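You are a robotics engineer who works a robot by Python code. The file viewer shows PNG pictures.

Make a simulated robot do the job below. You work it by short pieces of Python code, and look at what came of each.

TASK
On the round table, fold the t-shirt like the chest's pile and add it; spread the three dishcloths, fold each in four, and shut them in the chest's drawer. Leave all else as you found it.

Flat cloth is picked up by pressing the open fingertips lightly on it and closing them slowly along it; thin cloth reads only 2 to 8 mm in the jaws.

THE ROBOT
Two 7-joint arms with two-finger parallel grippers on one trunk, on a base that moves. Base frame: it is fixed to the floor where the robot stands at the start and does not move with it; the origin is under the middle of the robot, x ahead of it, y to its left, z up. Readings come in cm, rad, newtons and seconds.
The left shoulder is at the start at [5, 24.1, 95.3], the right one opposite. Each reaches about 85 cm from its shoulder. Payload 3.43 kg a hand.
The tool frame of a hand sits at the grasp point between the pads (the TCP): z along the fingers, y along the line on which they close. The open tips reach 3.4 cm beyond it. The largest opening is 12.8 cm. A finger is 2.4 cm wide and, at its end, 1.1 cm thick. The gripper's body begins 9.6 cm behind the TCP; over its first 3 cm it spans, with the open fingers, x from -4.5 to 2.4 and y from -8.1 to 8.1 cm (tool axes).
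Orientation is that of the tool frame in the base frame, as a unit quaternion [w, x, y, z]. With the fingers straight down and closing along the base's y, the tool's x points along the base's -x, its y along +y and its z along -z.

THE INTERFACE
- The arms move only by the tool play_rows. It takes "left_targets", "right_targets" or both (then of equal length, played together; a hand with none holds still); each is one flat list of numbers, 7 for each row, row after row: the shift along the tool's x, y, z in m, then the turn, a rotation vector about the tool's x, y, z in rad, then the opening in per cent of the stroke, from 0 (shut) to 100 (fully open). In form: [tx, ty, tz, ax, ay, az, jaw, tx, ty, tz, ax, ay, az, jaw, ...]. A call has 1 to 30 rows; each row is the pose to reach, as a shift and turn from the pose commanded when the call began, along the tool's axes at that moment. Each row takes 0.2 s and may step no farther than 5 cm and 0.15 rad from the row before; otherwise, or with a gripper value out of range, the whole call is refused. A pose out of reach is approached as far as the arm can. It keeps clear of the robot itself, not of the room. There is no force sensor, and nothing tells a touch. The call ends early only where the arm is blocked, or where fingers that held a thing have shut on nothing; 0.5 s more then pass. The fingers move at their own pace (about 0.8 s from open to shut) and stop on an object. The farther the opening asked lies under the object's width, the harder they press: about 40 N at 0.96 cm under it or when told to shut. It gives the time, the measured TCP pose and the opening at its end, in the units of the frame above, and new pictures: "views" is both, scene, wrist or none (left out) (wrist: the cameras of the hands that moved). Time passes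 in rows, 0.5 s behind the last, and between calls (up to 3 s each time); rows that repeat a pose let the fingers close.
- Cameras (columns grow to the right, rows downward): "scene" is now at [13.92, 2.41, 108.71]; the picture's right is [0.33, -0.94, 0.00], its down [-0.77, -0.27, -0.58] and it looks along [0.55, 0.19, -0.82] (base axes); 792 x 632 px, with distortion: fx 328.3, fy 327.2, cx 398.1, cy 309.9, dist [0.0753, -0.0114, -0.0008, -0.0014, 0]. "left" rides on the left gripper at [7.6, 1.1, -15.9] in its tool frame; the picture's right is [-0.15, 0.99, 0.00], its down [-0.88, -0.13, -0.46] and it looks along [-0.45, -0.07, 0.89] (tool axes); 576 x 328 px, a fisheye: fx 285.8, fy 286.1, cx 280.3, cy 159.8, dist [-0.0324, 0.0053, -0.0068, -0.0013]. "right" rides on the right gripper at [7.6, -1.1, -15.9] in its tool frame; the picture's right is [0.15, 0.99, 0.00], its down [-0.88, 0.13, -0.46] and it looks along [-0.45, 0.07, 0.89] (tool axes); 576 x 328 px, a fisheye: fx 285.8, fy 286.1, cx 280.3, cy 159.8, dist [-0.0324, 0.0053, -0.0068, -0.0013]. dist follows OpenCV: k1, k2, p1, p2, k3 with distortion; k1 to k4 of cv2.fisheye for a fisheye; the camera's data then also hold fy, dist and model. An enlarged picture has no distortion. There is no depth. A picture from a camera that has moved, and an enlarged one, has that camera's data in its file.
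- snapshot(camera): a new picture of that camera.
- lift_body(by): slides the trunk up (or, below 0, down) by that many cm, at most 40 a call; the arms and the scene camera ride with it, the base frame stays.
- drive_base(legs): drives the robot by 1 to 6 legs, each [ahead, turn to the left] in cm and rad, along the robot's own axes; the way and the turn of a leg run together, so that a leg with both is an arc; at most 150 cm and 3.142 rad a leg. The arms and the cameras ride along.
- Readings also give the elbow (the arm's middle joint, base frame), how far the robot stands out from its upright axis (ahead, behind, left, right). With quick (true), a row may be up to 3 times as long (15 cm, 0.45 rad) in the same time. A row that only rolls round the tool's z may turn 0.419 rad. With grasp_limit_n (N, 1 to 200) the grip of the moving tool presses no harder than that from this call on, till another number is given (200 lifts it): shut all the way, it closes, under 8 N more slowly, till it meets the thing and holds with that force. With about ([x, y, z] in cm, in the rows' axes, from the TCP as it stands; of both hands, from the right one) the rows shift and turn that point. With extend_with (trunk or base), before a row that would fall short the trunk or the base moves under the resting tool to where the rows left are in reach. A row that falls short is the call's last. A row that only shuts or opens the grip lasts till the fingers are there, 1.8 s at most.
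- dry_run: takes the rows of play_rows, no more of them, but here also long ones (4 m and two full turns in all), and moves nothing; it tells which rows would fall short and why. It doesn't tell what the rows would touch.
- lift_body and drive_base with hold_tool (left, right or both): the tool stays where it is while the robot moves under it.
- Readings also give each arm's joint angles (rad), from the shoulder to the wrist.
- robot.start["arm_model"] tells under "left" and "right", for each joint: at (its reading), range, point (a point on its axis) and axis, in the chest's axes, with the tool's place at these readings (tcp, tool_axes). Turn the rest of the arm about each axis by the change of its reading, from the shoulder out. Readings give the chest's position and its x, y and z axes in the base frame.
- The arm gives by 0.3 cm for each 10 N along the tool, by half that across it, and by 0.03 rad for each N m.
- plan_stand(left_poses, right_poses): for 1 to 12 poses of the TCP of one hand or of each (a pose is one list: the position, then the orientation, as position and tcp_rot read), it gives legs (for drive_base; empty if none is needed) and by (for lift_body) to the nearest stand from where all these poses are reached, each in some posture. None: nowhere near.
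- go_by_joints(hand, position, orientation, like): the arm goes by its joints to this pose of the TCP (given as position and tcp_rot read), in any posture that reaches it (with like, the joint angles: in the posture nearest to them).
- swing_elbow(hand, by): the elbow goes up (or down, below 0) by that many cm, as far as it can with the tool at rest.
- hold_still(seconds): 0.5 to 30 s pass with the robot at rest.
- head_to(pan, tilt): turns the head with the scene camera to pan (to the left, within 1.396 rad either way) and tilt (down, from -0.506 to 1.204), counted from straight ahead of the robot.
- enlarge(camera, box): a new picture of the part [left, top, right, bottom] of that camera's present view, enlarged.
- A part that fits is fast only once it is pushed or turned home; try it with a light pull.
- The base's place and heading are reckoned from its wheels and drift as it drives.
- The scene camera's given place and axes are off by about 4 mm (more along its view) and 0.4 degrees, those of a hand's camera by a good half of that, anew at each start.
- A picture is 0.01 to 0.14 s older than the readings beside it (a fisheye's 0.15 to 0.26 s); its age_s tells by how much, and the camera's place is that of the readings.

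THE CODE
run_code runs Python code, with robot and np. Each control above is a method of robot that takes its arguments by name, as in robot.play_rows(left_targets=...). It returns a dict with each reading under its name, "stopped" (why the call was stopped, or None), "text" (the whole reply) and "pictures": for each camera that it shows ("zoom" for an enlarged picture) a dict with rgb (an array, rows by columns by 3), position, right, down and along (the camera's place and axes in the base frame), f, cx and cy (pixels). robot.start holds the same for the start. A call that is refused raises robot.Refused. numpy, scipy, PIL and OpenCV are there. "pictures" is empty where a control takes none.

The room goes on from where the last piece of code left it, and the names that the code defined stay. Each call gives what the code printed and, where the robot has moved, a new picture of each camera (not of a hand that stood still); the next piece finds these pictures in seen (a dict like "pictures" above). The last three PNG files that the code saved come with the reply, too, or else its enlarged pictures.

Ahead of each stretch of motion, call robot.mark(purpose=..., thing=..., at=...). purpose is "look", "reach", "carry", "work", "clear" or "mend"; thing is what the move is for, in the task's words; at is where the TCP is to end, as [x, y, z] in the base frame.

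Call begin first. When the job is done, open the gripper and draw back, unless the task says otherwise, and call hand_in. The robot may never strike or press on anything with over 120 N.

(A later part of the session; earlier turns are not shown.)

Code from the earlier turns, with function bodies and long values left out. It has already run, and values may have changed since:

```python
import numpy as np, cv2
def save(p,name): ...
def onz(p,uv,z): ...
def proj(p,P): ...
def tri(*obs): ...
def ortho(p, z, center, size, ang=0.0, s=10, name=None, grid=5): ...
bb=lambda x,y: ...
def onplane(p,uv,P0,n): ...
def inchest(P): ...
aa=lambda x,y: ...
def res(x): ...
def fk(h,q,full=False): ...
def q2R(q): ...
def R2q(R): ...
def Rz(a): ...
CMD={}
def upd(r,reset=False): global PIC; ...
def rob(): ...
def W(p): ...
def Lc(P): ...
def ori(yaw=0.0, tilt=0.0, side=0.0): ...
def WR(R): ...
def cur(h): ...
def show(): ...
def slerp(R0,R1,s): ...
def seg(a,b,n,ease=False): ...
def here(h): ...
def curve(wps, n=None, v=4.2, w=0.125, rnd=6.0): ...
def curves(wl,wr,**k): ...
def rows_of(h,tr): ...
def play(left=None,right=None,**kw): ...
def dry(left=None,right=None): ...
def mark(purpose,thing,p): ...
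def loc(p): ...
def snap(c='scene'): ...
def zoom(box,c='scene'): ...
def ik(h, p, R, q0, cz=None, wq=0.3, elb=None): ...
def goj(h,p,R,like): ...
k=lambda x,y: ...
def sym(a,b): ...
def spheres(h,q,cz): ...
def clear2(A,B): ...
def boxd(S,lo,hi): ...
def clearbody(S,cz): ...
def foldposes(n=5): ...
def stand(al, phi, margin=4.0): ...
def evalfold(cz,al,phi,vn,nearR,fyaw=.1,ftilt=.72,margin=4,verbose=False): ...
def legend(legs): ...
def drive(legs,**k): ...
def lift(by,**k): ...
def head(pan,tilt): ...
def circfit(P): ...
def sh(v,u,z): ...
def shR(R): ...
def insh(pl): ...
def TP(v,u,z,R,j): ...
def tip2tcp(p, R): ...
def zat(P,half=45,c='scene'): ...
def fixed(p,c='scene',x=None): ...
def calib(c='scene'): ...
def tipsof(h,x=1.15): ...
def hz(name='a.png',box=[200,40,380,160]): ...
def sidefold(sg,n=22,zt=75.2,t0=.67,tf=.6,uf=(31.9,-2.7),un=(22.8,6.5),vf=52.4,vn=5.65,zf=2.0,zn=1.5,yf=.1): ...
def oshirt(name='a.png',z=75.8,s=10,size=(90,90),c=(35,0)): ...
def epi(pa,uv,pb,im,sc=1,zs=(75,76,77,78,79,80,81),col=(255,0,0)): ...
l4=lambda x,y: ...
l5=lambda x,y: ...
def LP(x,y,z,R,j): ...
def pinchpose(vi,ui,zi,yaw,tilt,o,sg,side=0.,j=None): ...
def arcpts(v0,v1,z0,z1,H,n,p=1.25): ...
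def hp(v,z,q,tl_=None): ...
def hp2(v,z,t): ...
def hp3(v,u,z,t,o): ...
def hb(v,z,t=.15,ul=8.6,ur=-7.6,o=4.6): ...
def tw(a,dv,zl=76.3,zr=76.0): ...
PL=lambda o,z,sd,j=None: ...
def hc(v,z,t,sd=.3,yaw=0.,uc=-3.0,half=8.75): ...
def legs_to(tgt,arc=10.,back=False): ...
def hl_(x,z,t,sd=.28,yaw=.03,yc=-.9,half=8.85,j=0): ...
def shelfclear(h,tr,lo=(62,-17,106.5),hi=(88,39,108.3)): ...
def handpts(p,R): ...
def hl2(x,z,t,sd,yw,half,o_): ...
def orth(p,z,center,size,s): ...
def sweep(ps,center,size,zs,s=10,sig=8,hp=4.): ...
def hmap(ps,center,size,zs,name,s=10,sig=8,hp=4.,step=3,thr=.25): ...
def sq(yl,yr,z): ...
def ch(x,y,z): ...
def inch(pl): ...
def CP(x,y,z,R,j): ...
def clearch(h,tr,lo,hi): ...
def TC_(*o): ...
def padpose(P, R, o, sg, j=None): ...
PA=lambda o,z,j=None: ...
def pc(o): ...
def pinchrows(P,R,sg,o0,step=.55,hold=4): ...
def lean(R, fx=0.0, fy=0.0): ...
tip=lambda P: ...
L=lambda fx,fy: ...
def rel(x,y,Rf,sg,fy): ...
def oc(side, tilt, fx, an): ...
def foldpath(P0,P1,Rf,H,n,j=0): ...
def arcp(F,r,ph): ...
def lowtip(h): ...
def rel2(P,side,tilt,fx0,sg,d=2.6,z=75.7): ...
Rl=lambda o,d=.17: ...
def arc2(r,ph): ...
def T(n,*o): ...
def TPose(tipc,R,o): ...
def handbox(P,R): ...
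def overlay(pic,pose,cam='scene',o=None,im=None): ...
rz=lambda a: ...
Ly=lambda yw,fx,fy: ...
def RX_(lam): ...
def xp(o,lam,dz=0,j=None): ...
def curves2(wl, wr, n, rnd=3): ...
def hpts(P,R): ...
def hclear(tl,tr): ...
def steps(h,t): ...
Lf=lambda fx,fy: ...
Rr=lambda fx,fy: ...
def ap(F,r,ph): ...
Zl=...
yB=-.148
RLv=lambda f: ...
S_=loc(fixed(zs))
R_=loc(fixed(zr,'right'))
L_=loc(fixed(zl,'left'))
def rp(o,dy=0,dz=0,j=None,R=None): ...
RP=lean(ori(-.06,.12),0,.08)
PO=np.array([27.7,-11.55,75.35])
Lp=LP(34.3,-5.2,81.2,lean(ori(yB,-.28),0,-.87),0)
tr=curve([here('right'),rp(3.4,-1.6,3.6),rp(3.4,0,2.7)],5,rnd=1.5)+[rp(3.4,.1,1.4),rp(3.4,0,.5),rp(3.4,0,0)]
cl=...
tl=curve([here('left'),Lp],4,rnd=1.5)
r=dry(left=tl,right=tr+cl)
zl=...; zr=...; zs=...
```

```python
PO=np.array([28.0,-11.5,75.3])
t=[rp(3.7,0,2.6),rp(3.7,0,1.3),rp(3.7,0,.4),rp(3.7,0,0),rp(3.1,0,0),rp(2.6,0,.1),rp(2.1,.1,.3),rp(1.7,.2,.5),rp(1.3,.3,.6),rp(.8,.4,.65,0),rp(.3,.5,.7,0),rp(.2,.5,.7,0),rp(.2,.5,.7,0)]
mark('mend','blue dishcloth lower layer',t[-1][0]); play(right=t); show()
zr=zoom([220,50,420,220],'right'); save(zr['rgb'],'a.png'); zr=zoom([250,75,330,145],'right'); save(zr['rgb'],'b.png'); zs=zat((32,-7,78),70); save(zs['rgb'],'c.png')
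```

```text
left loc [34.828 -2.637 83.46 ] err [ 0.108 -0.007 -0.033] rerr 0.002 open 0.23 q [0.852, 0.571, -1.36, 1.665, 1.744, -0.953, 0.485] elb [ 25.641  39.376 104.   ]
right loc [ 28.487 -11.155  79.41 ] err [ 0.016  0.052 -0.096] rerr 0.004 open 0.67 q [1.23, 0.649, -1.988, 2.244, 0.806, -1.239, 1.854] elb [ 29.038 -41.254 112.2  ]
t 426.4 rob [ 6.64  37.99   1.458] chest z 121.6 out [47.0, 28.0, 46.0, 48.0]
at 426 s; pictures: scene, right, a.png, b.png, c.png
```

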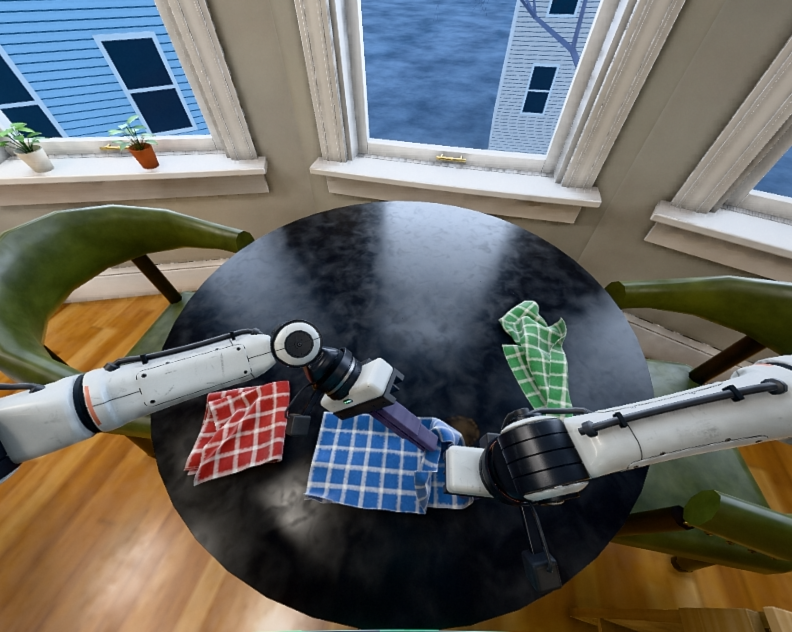

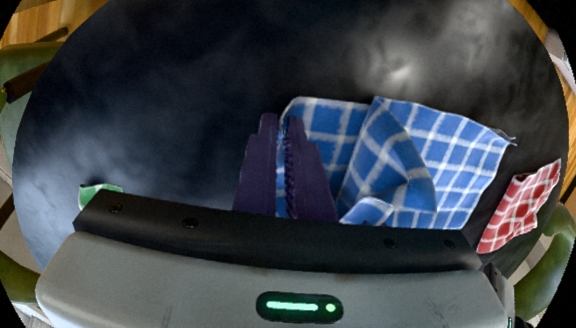

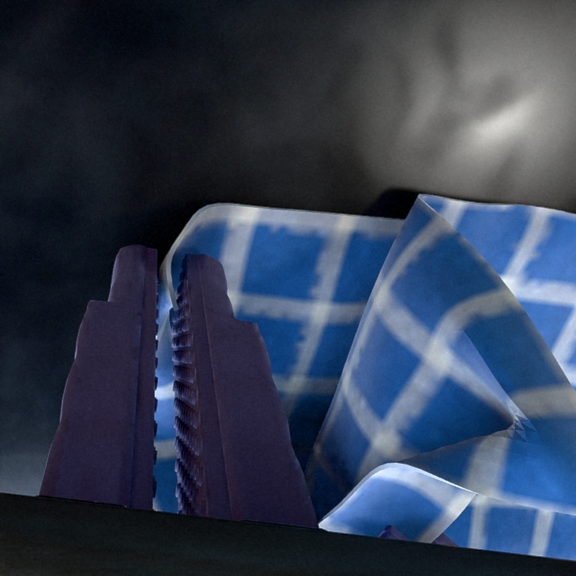

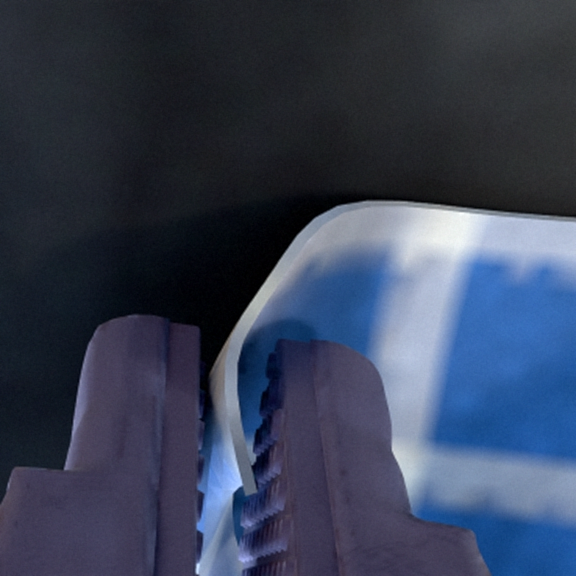

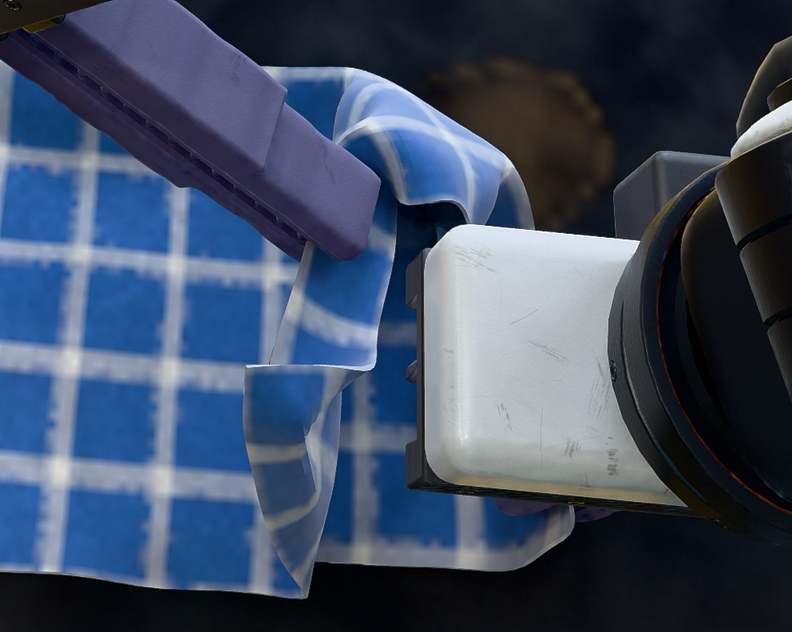

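```python
r=robot.snapshot(camera='right'); print(r['text'][:600]); zr=zoom([250,75,330,145],'right'); save(zr['rgb'],'b.png')
z=zat((34,0,75),110); q=loc(fixed(z)); o=ortho(q,75.3,(34,0),(40,24),0,24,'a.png',2); print(lowtip('right'),lowtip('left'))
```

```text
taken
[ 28.006 -10.9    76.039] [34.3   -5.2   81.243]
at 426 s; pictures: b.png, a.png
```

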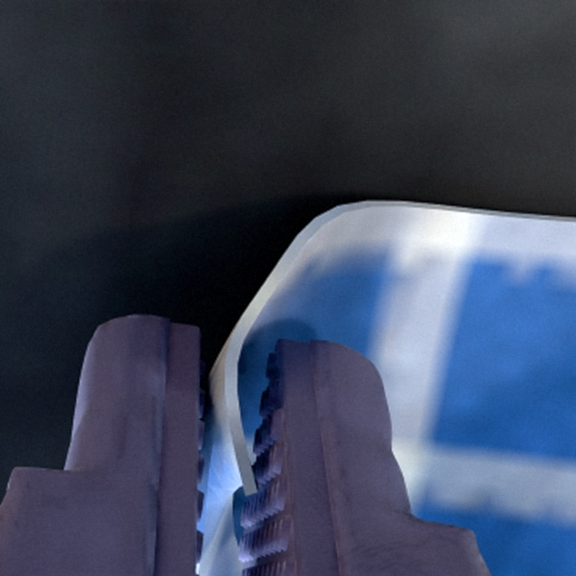

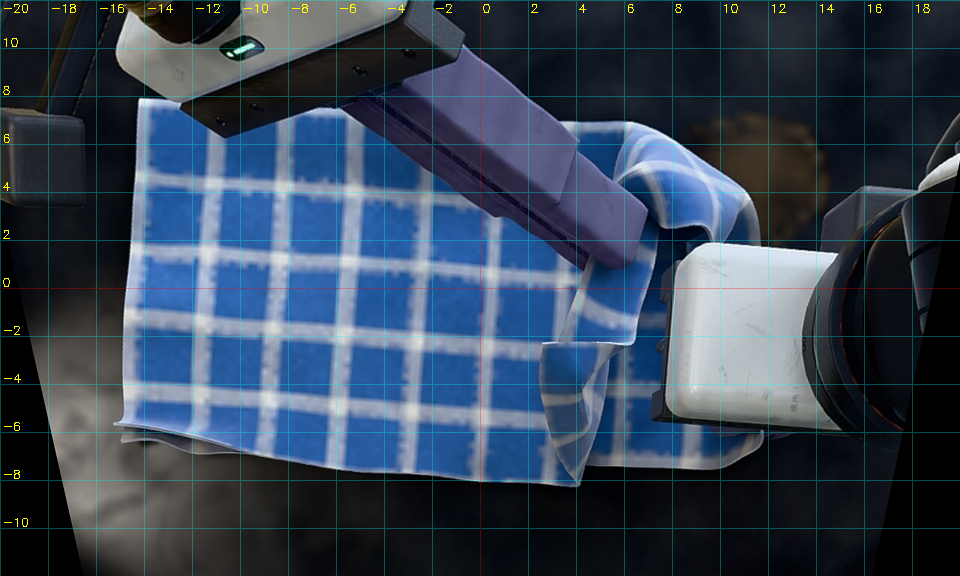

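```python
import inspect
show()
for h in ['left','right']:
    print(h, lowtip(h).round(2), here(h)[2], cur(h)[1].round(2).tolist())
p=snap(); save(p['rgb'],'s.png')
Zs=zat((31,-5,78),90); save(Zs['rgb'],'z.png')
pl=snap('left'); pr=snap('right'); save(np.hstack([pl['rgb'],pr['rgb']]),'h.png')
```

```text
left loc [34.828 -2.637 83.46 ] err [ 0.108 -0.007 -0.033] rerr 0.002 open 0.23 q [0.852, 0.571, -1.36, 1.665, 1.744, -0.953, 0.485] elb [ 25.641  39.376 104.   ]
right loc [ 28.487 -11.155  79.41 ] err [ 0.016  0.052 -0.096] rerr 0.004 open 0.67 q [1.23, 0.649, -1.988, 2.244, 0.806, -1.239, 1.854] elb [ 29.038 -41.254 112.2  ]
t 426.4 rob [ 6.64  37.99   1.458] chest z 121.6 out [47.0, 28.0, 46.0, 48.0]
left [34.3  -5.2  81.24] 0.0 [[-0.95, 0.15, -0.27], [0.3, 0.64, -0.71], [0.07, -0.76, -0.65]]
right [ 28.01 -10.9   76.04] 0 [[-0.99, 0.06, 0.12], [0.07, 1.0, 0.07], [-0.11, 0.08, -0.99]]
at 426 s; pictures: s.png, z.png, h.png
```

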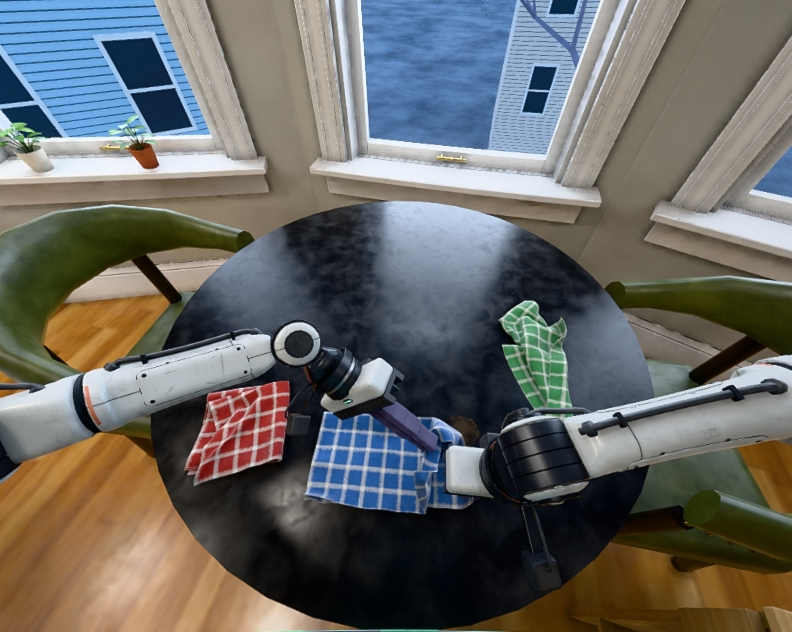

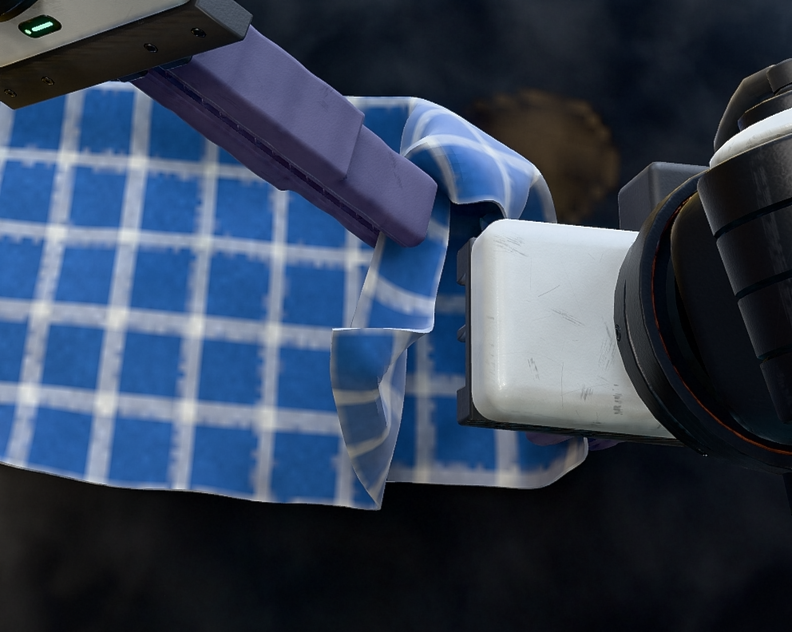

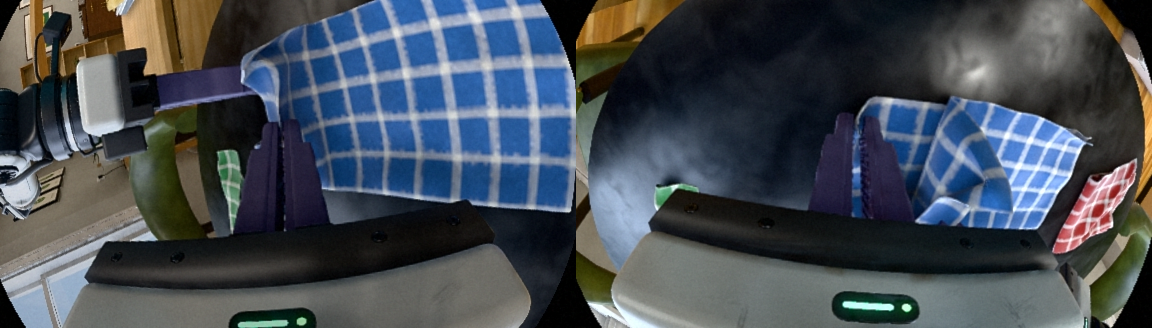

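```python
mark('work','blue dishcloth',here('right')[0])
P,R,j=here('right')
r=play(right=[(P,R,0)]*2)
show()
Zr=zoom([200,60,380,180],'right'); save(Zr['rgb'],'a.png')
```

```text
left loc [34.828 -2.637 83.46 ] err [ 0.108 -0.007 -0.033] rerr 0.002 open 0.23 q [0.852, 0.571, -1.36, 1.665, 1.744, -0.953, 0.485] elb [ 25.641  39.376 104.   ]
right loc [ 28.495 -11.143  79.41 ] err [ 0.025  0.063 -0.096] rerr 0.004 open 0.67 q [1.23, 0.649, -1.988, 2.244, 0.806, -1.239, 1.854] elb [ 29.038 -41.254 112.2  ]
t 426.9 rob [ 6.64  37.99   1.458] chest z 121.6 out [47.0, 28.0, 46.0, 48.0]
at 427 s; pictures: scene, a.png
```

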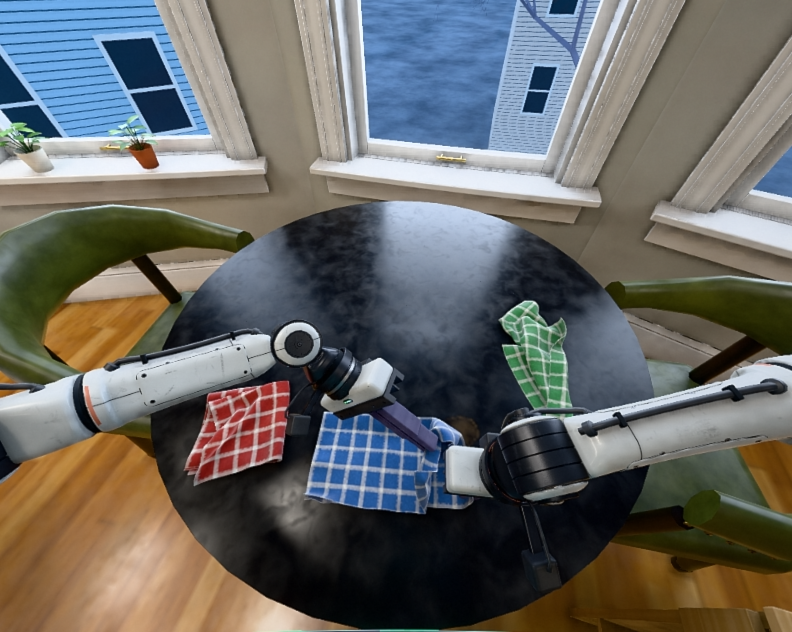

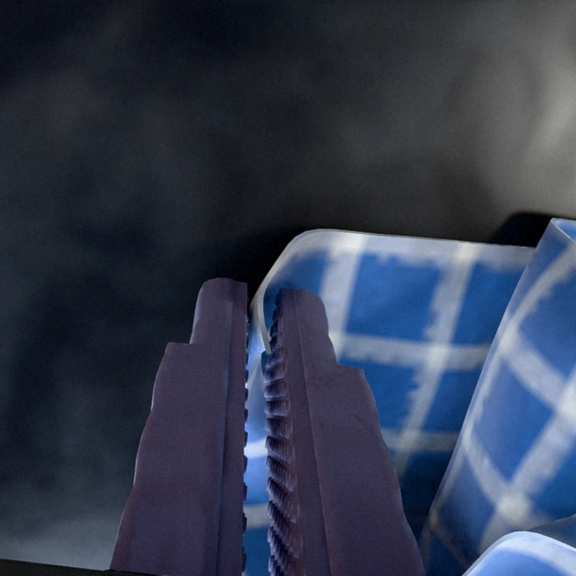

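```python
print(r['text'])
print(CMD['right'][2] if isinstance(CMD['right'],tuple) else CMD['right'])
Zr=zoom([240,100,320,160],'right'); Zl=zoom([200,30,330,130],'left'); save(np.hstack([Zl['rgb'][:min(len(Zl['rgb']),len(Zr['rgb']))],Zr['rgb'][:min(len(Zl['rgb']),len(Zr['rgb']))]]),'a.png')
Zs=zat((28,-11,76),35); save(Zs['rgb'],'z.png')
```

```text
time_s: 426.9
left_position: [13.18, 72.3, 83.46]
left_tcp_rot: [0.201, -0.506, 0.754, -0.367]
left_opening: 0.23
left_joint angles: [0.852, 0.571, -1.36, 1.665, 1.744, -0.953, 0.485]
left_elbow: [-29.6, 67.9, 104.0]
right_position: [20.92, 65.05, 79.41]
right_tcp_rot: [0.017, -0.64, 0.765, 0.069]
right_opening: 0.67
right_joint angles: [1.23, 0.649, -1.988, 2.244, 0.806, -1.239, 1.854]
right_elbow: [50.9, 62.2, 112.2]
right joints allow a turn about the tool's z of: [2.269, -5.411]
trunk travel left (down, up): [-38.7, 1.4]
robot x, y, heading: [6.64, 37.99, 1.458]
stands out: [47.0, 28.0, 46.0, 48.0]
chest position: [6.53, 37.98, 121.6]
chest axes: [[0.1117, 0.9937, 0.0], [-0.9937, 0.1117, 0.0], [0.0, 0.0, 1.0]]
head pan, tilt: [0.0, 0.85]
Traceback (most recent call last):
  File "code202", line 3, in <module>
    print(CMD['right'][2] if isinstance(CMD['right'],tuple) else CMD['right'])
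          ~~~~~~~~~~~~^^^
IndexError: tuple index out of range
at 427 s; pictures: none, as the robot has not moved
```

```python
print(CMD)
Zr=zoom([240,100,320,160],'right'); Zl=zoom([60,30,330,160],'left'); save(Zr['rgb'],'a.png'); save(Zl['rgb'],'b.png')
Zs=zat((28,-11,76),35); save(Zs['rgb'],'z.png')
```

```text
{'left': (array([13.161, 72.193, 83.493]), array([[-0.408, -0.617,  0.673],
       [-0.91 ,  0.218, -0.351],
       [ 0.07 , -0.756, -0.651]])), 'right': (array([20.98 , 65.018, 79.506]), array([[-0.18 , -0.982, -0.058],
       [-0.977,  0.172,  0.127],
       [-0.115,  0.08 , -0.99 ]]))}
at 427 s; pictures: a.png, b.png, z.png
```

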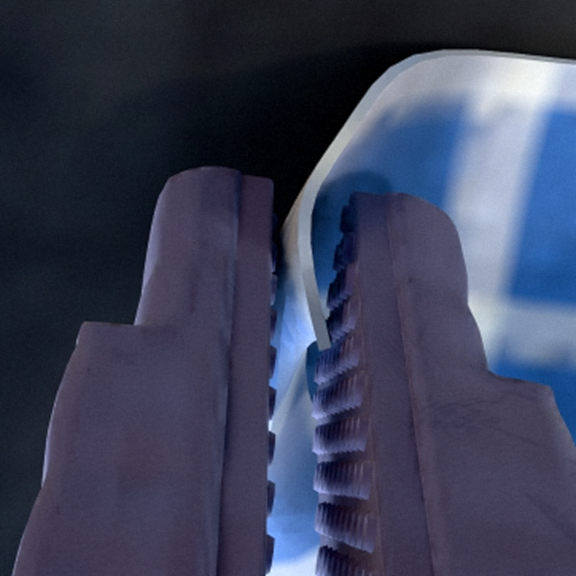

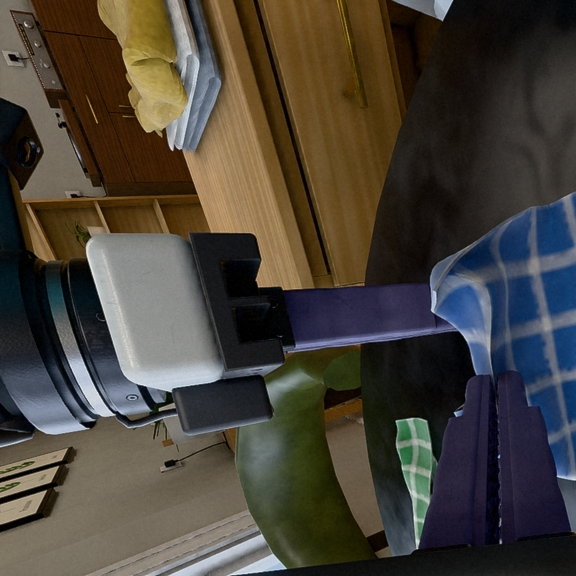

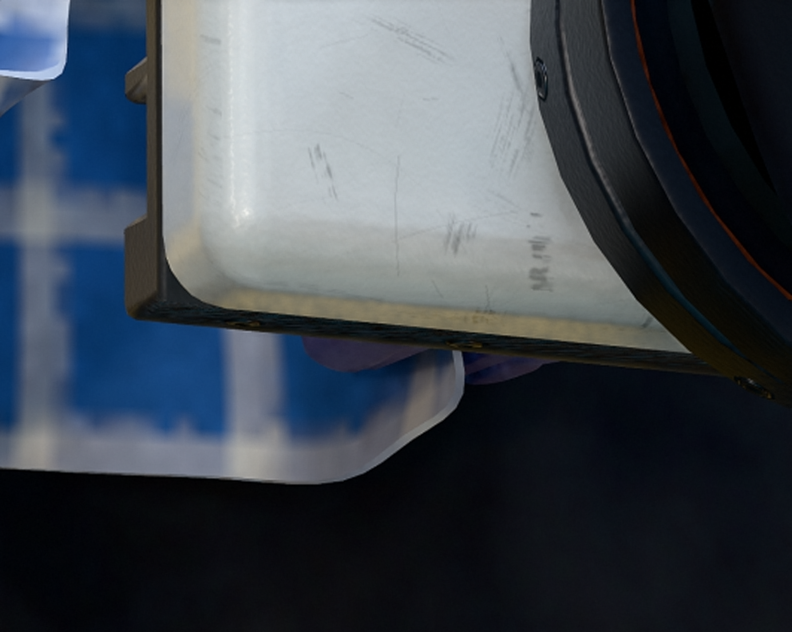

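```python
RLf=lambda t,fy:lean(ori(-0.148,t),0,fy)
RRf=lambda t,fy:lean(ori(-0.06,t),0,fy)
wl=[here('left'),LP(34.25,-3.4,83.0,RLf(-.26,-.87),0),LP(34.2,-0.5,84.4,RLf(-.22,-.85),0),LP(34.1,3.2,84.2,RLf(-.18,-.82),0)]
wr=[here('right'),LP(28.2,-9.8,80.5,RRf(.12,.18),0),LP(28.5,-6.5,84.6,RRf(.12,.28),0),LP(28.9,-1.8,86.5,RRf(.12,.33),0)]
tl,tr=curves2(wl,wr,7)
print(steps('left',tl),steps('right',tr),hclear(tl,tr))
d=dry(left=tl,right=tr); print(d['text'][:300])
```

```text
(np.float64(1.81), 0.024) (np.float64(2.66), 0.054) [3.8, 4.7, 5.4, 5.4, 5.5, 5.4, 5.5]
every row is in reach
every row is in reach
at 427 s; pictures: scene
```

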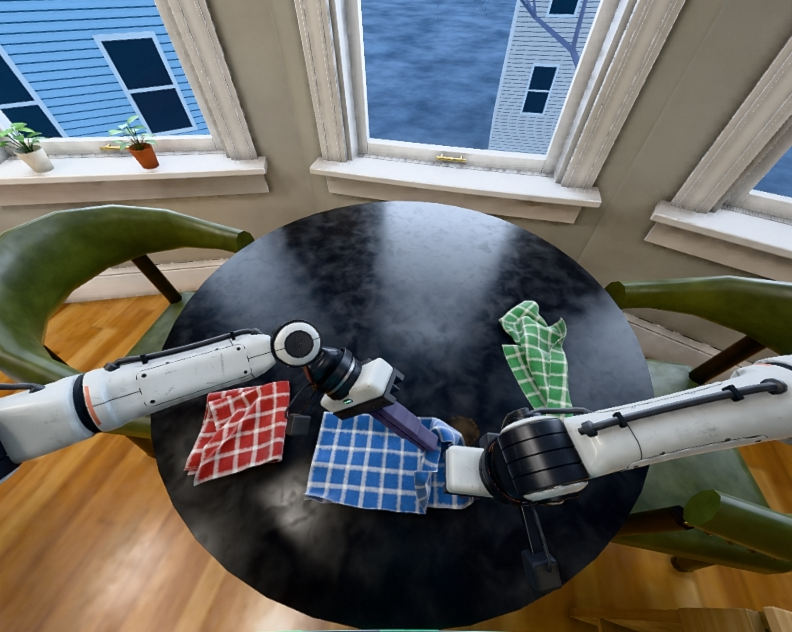

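```python
mark('work','blue dishcloth',tr[-1][0])
r=play(left=tl,right=tr); show()
Zs=zat((32,2,79),90); save(Zs['rgb'],'z.png')
pl=snap('left'); pr=snap('right'); save(np.hstack([pl['rgb'],pr['rgb']]),'h.png')
```

```text
left loc [34.657  5.627 86.51 ] err [ 0.075  0.014 -0.056] rerr 0.002 open 0.23 q [0.867, 0.859, -1.323, 1.897, 1.752, -0.935, 0.51] elb [ 21.827  46.392 107.9  ]
right loc [29.17  -2.885 89.79 ] err [-0.038  0.054 -0.019] rerr 0.003 open 0.67 q [1.372, 0.593, -1.782, 2.356, 1.018, -1.185, 1.932] elb [ 31.177 -39.703 115.9  ]
t 428.8 rob [ 6.64  37.99   1.458] chest z 121.59 out [44.0, 28.0, 53.0, 46.0]
at 429 s; pictures: scene, right, left, z.png, h.png
```

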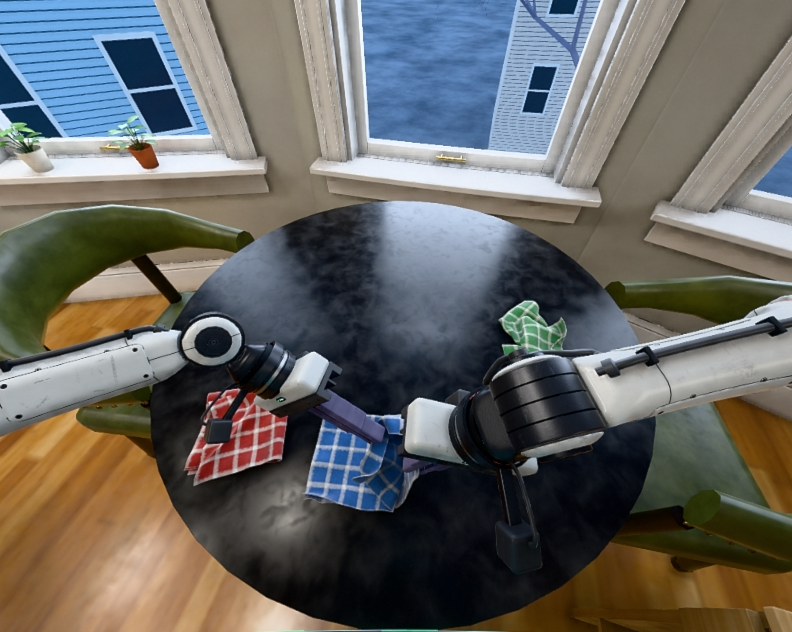

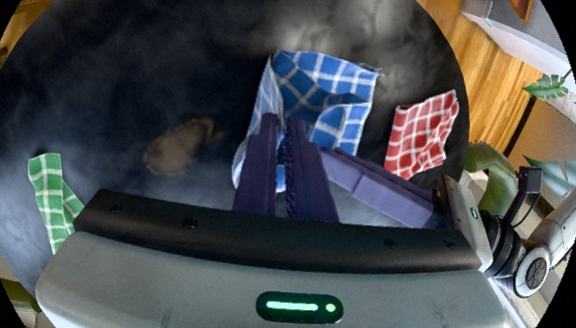

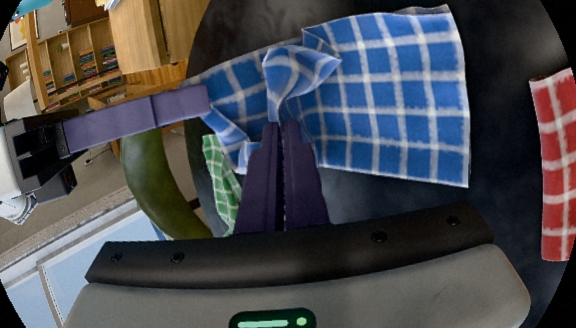

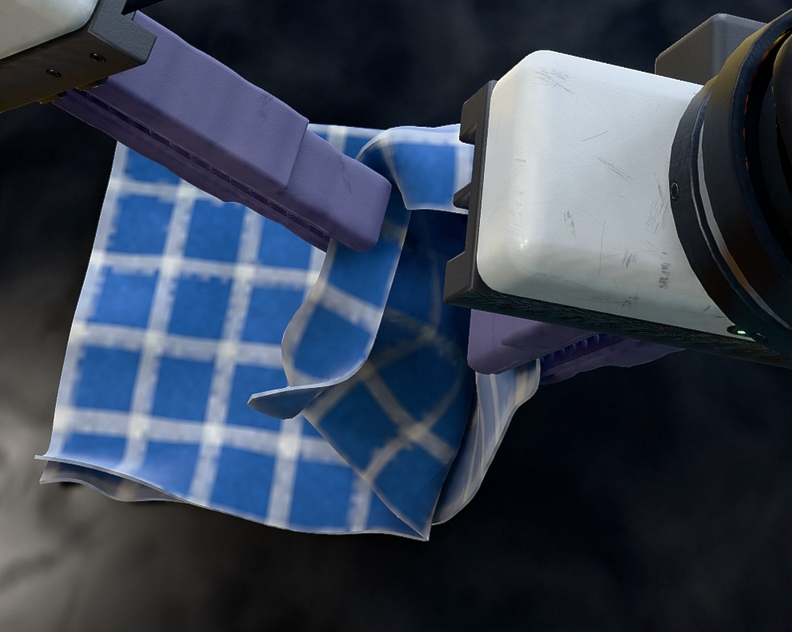

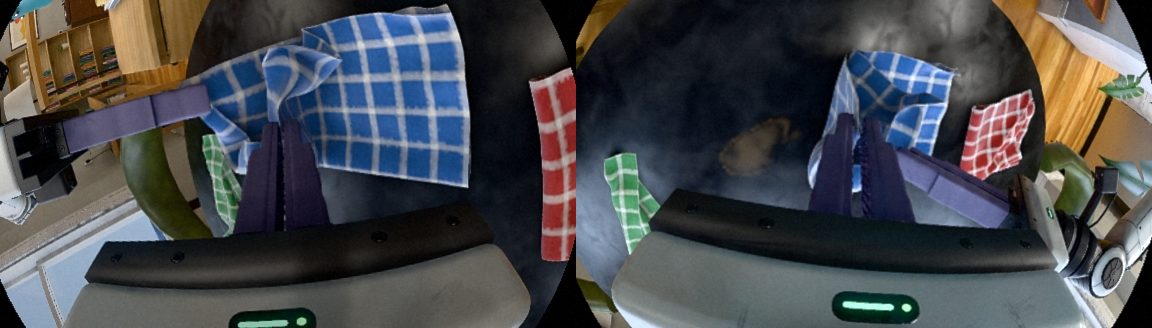

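```python
wl=[here('left'),LP(33.9,6.2,82.7,RLf(-.12,-.8),0),LP(33.6,8.8,79.8,RLf(-.04,-.78),0),LP(33.4,9.9,77.2,RLf(.03,-.75),0)]
wr=[here('right'),LP(29.0,0.8,86.6,RRf(.12,.33),0),LP(29.1,3.0,86.0,RRf(.12,.32),0),LP(29.2,4.6,85.2,RRf(.12,.30),0)]
tl,tr=curves2(wl,wr,6)
print(steps('left',tl),steps('right',tr),hclear(tl,tr))
d=dry(left=tl,right=tr); print(d['text'][:300])
if d['text'].count('every row')==2:
    mark('work','blue dishcloth',tl[-1][0])
    r=play(left=tl,right=tr); show()
    Zs=zat((32,6,78),80); save(Zs['rgb'],'z.png')
    Zl,Zr=hz('h.png',[170,10,420,190])
```

```text
(np.float64(2.27), 0.049) (np.float64(1.54), 0.011) [5.6, 6.1, 6.9, 7.6, 7.7, 7.9]
every row is in reach
every row is in reach
at 429 s; pictures: scene
```

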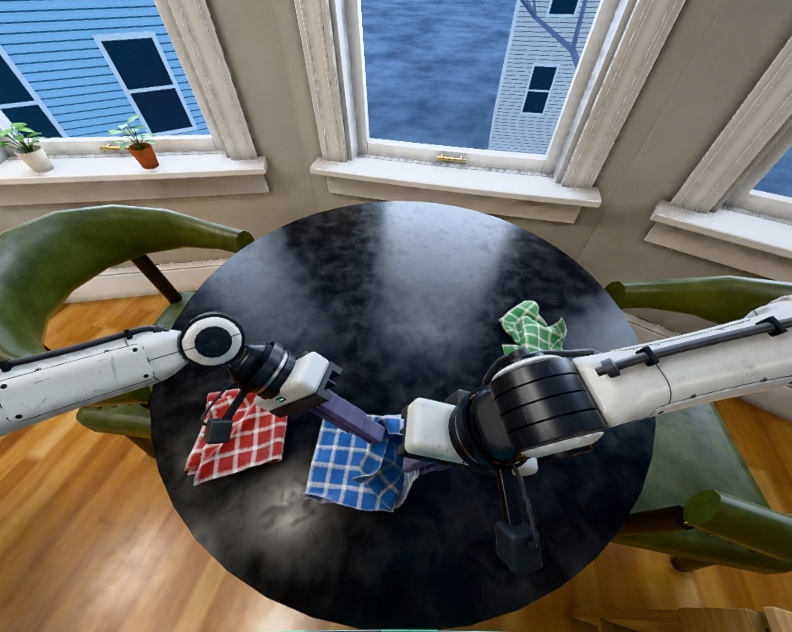

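```python
mark('work','blue dishcloth',tl[-1][0])
r=play(left=tl,right=tr); show()
Zs=zat((32,6,78),80); save(Zs['rgb'],'z.png')
Zl,Zr=hz('h.png',[170,10,420,190])
```

```text
left loc [34.28  12.156 79.79 ] err [ 0.053  0.01  -0.027] rerr 0.006 open 0.23 q [0.674, 1.04, -1.34, 1.93, 1.606, -0.663, 0.401] elb [ 16.088  49.968 108.3  ]
right loc [29.552  3.609 88.52 ] err [ 0.023  0.052 -0.023] rerr 0.005 open 0.67 q [1.346, 0.328, -1.77, 2.176, 1.021, -1.237, 2.014] elb [ 34.142 -32.121 114.5  ]
t 430.9 rob [ 6.64  37.99   1.458] chest z 121.55 out [41.0, 28.0, 56.0, 38.0]
at 431 s; pictures: scene, right, left, z.png, h.png
```

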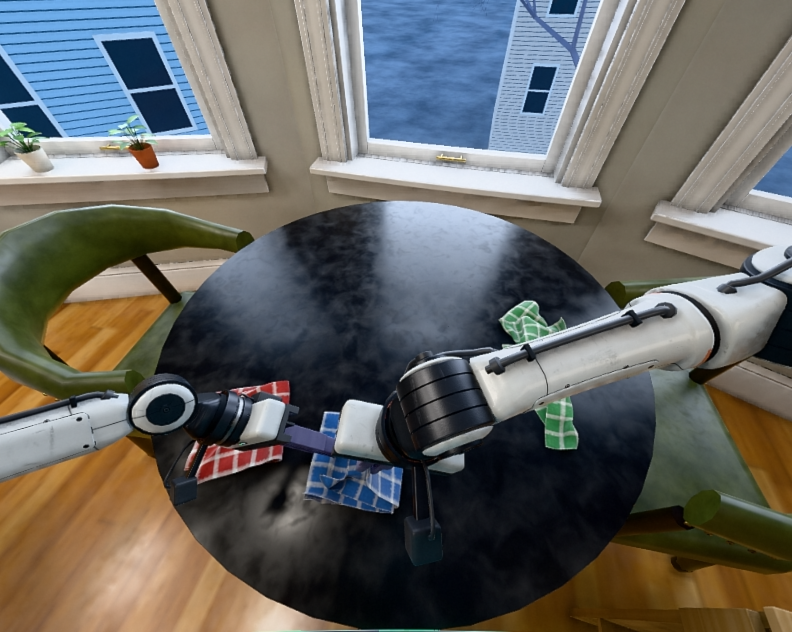

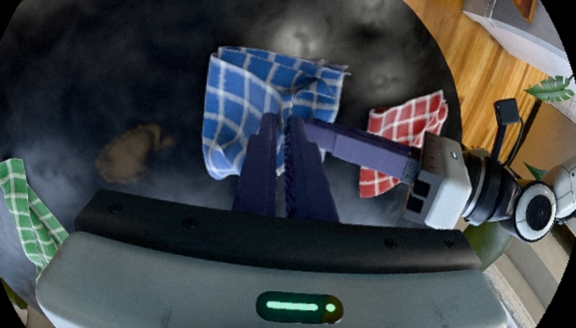

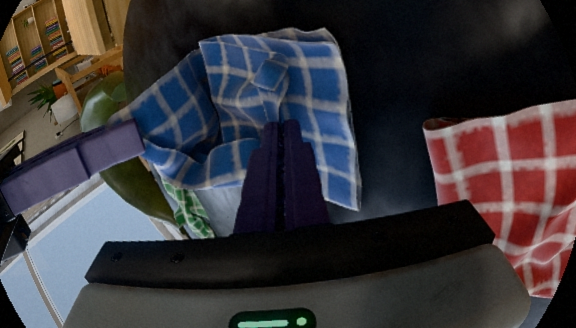

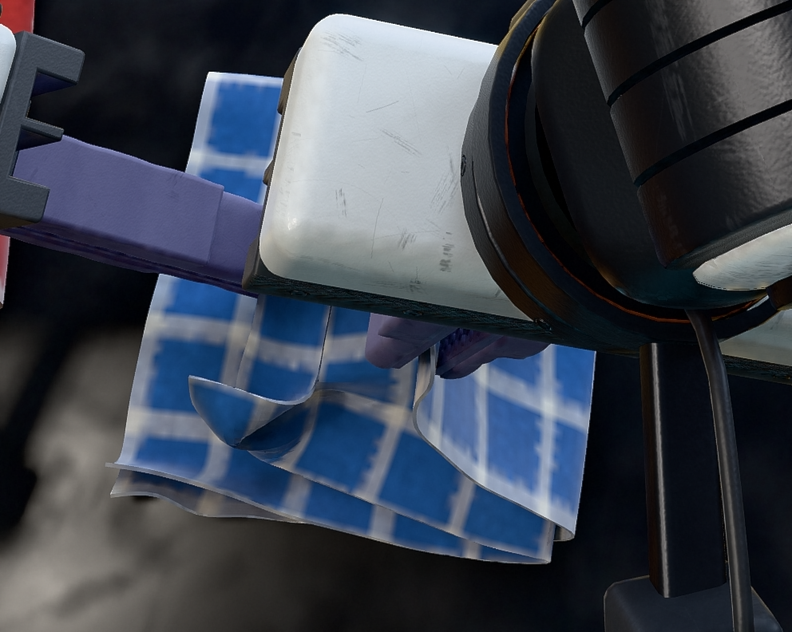

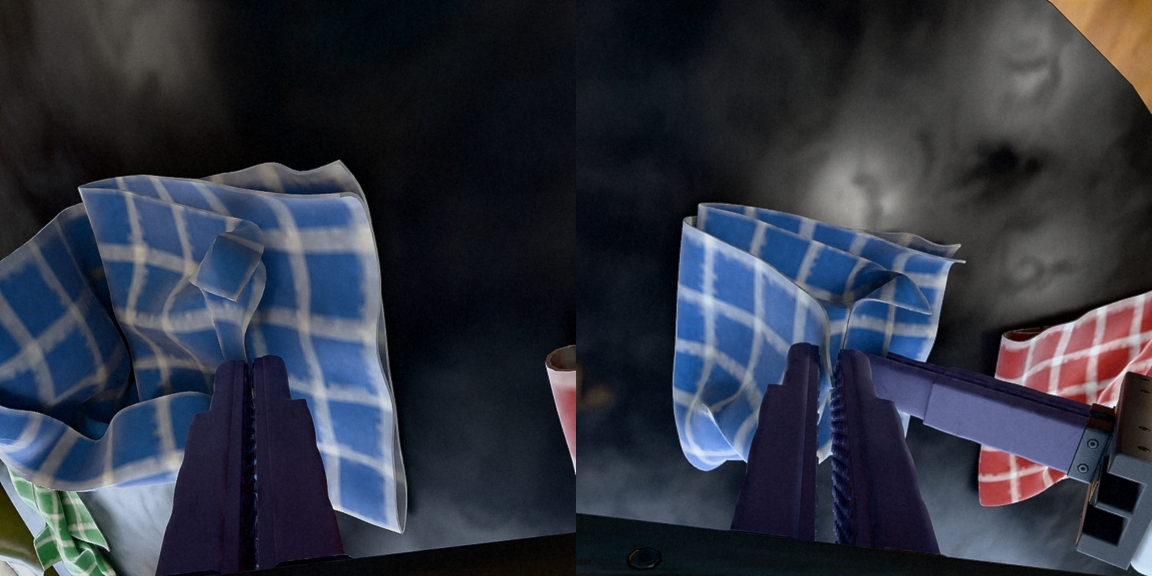

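```python
Rl=RLf(.03,-.72)
tl=[padpose((33.4,10.1,76.3),RLf(.03,-.75),0.25,1,0),padpose((33.4,10.2,76.35),Rl,1.4,1),padpose((33.4,10.6,76.4),Rl,1.6,1),padpose((33.5,12.2,76.4),Rl,1.6,1),padpose((33.6,14.4,76.7),Rl,1.6,1),padpose((33.6,16.0,78.3),Rl,2.0,1)]
print(steps('left',tl),[lowp.round(2) for lowp in [tip(t) for t in tl]])
mark('work','blue dishcloth',tl[-1][0])
r=play(left=tl); show()
Zs=zat((32,8,78),80); save(Zs['rgb'],'z.png')
Zl,Zr=hz('h.png',[170,10,420,190])
```

```text
(np.float64(2.26), 0.03) [array([34.31,  9.93, 76.53]), array([34.2 ,  9.6 , 76.94]), array([34.19,  9.92, 77.06]), array([34.29, 11.52, 77.06]), array([34.39, 13.72, 77.36]), array([34.36, 15.17, 79.09])]
left loc [34.324 17.364 81.69 ] err [ 0.064 -0.061  0.055] rerr 0.003 open 2.02 q [0.672, 1.183, -1.286, 1.962, 1.735, -0.721, 0.272] elb [ 13.819  52.227 111.3  ]
right loc [29.564  3.59  88.51 ] err [ 0.035  0.033 -0.033] rerr 0.005 open 0.67 q [1.346, 0.328, -1.77, 2.176, 1.021, -1.237, 2.014] elb [ 34.142 -32.121 114.5  ]
t 432.7 rob [ 6.64  37.99   1.458] chest z 121.55 out [41.0, 28.0, 59.0, 38.0]
at 433 s; pictures: scene, left, z.png, h.png
```

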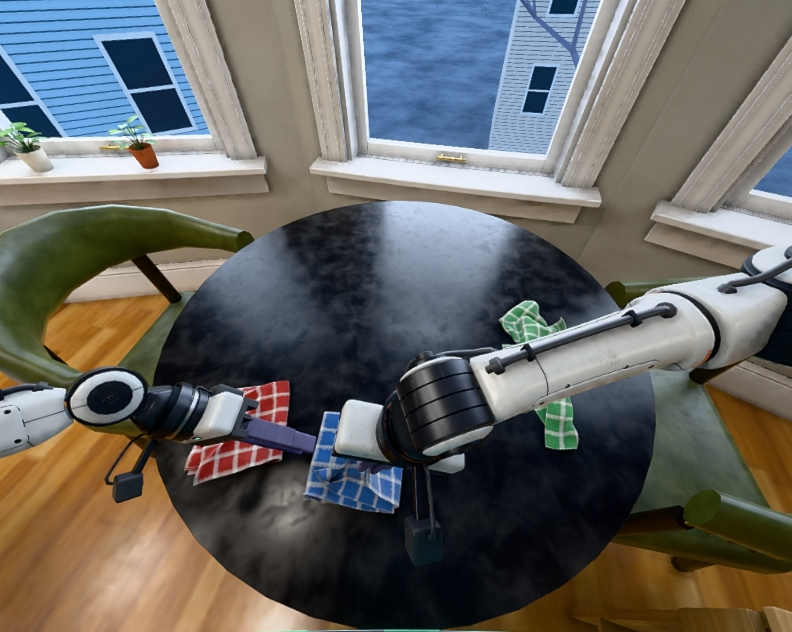

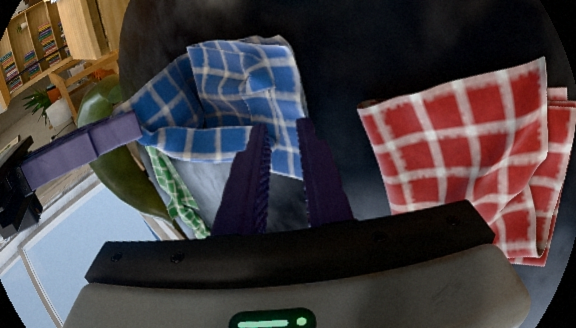

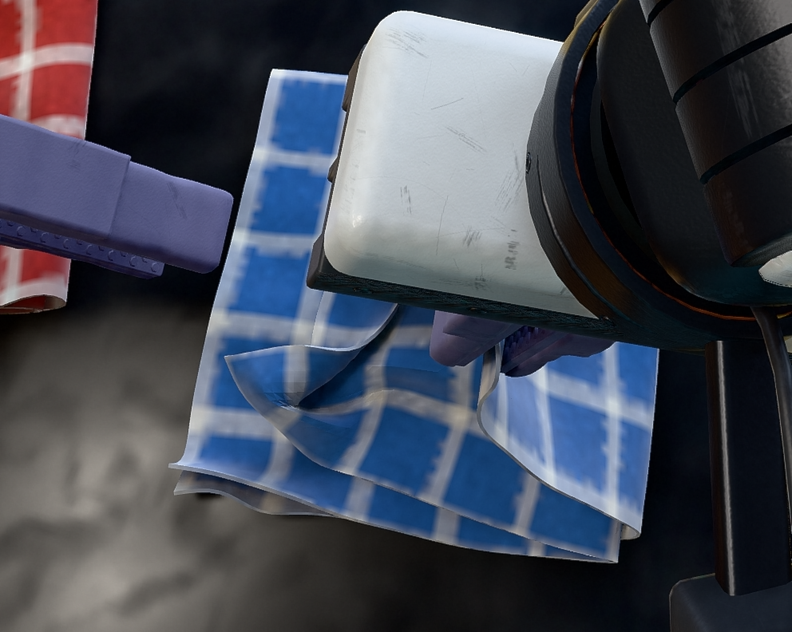

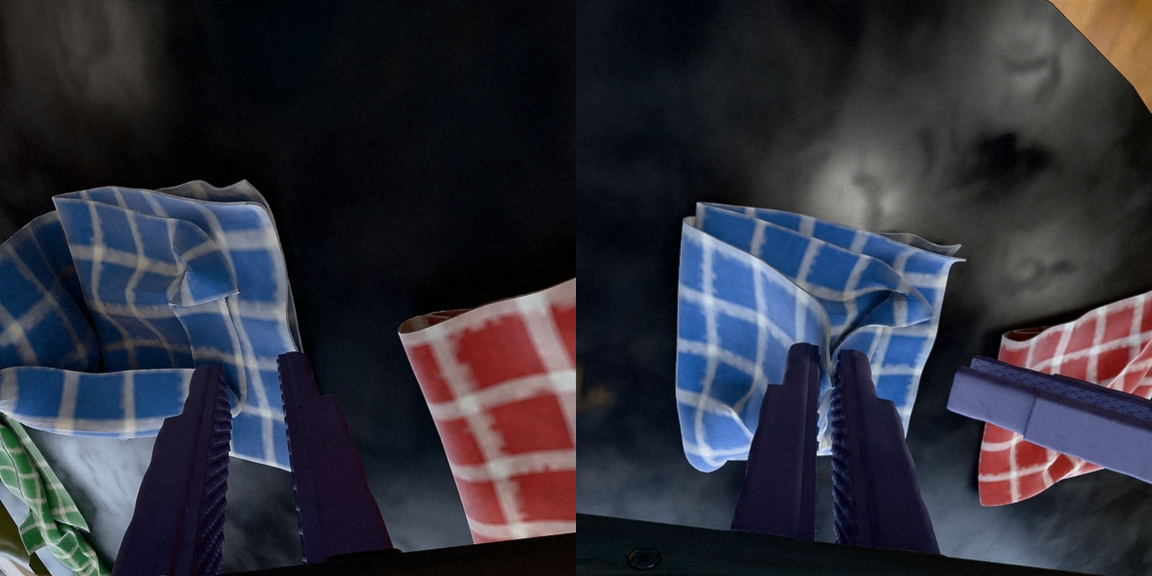

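```python
Zl=zoom([120,20,330,200],'left'); save(Zl['rgb'],'a.png')
Zr=zoom([195,35,365,190],'right'); save(Zr['rgb'],'b.png')
print(loc(fixed(Zl,'left'))['position'],loc(fixed(Zr,'right'))['position'])
```

```text
[26.191 29.096 91.813] [ 20.2    -1.312 102.431]
at 433 s; pictures: a.png, b.png
```

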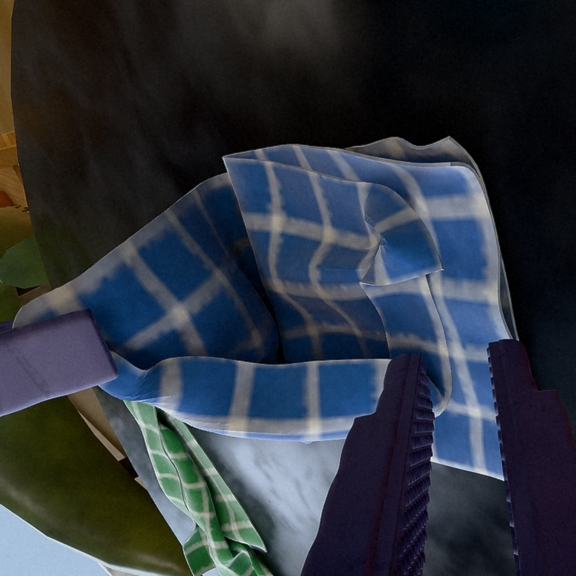

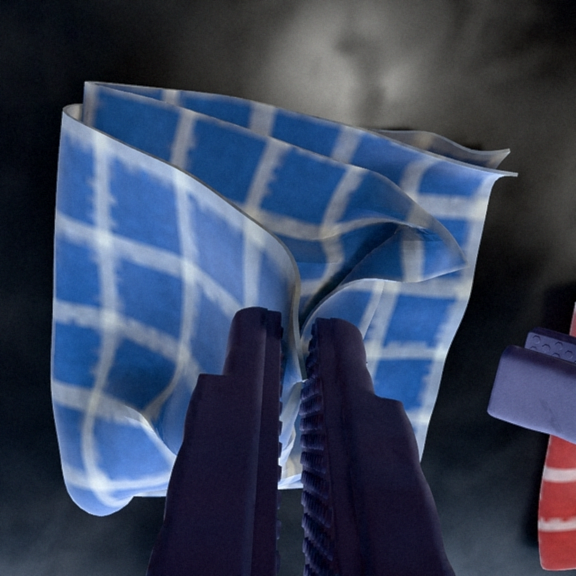

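```python
qs,ql,qr=loc(fixed(Zs,'scene')),loc(fixed(Zl,'left')),loc(fixed(Zr,'right'))
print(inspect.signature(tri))
C0=T('corner',(qs,(225,356)),(ql,(443,268)),(qr,(467,266)))
T('hem1',(qs,(298,347)),(qr,(412,279)))
T('hem1l',(qs,(298,347)),(ql,(385,283)))
T('hem2',(qs,(360,348)),(ql,(362,285)))
T('dimple',(qs,(296,405)),(ql,(380,240)),(qr,(422,230)))
T('edge1',(qs,(268,424)),(qr,(415,198)))
T('edge2',(qs,(345,470)),(qr,(275,130)))
T('base corner',(qs,(168,466)),(qr,(517,175)))
T('fold near',(qs,(616,560)),(qr,(85,83)),(ql,(224,157)))
T('fold outer',(qs,(640,538)),(qr,(63,110)))
for uv in [(313,365),(313,420),(245,363),(380,362),(440,415),(435,330)]:
    print(uv,[onz(ql,uv,z).round(1).tolist() for z in (76,78,80)])
print(onz(qs,(272,70),75.25))
```

```text
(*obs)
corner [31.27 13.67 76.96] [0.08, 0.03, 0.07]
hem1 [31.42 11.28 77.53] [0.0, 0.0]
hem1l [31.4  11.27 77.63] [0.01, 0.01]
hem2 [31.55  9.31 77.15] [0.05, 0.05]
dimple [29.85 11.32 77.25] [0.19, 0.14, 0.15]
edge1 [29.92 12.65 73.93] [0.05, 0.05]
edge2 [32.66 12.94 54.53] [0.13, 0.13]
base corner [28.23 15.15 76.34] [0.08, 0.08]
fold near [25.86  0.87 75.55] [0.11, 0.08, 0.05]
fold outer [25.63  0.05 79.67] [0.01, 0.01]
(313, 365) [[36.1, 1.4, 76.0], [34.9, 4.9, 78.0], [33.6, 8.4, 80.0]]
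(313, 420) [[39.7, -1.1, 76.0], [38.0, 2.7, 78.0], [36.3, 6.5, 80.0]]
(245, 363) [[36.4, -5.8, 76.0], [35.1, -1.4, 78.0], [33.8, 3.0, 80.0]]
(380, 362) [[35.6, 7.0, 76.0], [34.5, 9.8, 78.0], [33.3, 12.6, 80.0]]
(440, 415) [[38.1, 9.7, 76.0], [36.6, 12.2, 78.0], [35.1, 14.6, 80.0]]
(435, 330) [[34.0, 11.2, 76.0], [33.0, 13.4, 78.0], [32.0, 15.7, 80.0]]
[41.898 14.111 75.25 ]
at 433 s; pictures: none, as the robot has not moved
```

```python
Rg=Ly(-1.5,0.0,-0.3)
wl=[here('left'),LP(32.5,14.8,80.5,Ly(-.8,0,-.5),pc(2.6)),LP(31.0,13.4,79.6,Ly(-1.4,0,-.33),pc(3.2)),LP(30.9,13.2,78.6,Rg,pc(3.2))]
tl=curve(wl,w=0.14)
print(len(tl),steps('left',tl),hclear(tl,[here('right')]*len(tl)))
d=dry(left=tl)
g=TPose((30.9,12.6,76.25),Rg,3.2)
save(np.hstack([overlay(Zl,g,'left'),overlay(Zr,g,'right')]),'a.png'); save(overlay(Zs,g,'scene'),'z.png')
```

```text
12 (np.float64(0.77), 0.137) [9.8, 8.3, 6.9, 5.9, 4.8, 3.7, 3.6, 2.8, 2.7, 3.2, 3.4, 3.8]
every row is in reach
at 433 s; pictures: scene, a.png, z.png
```

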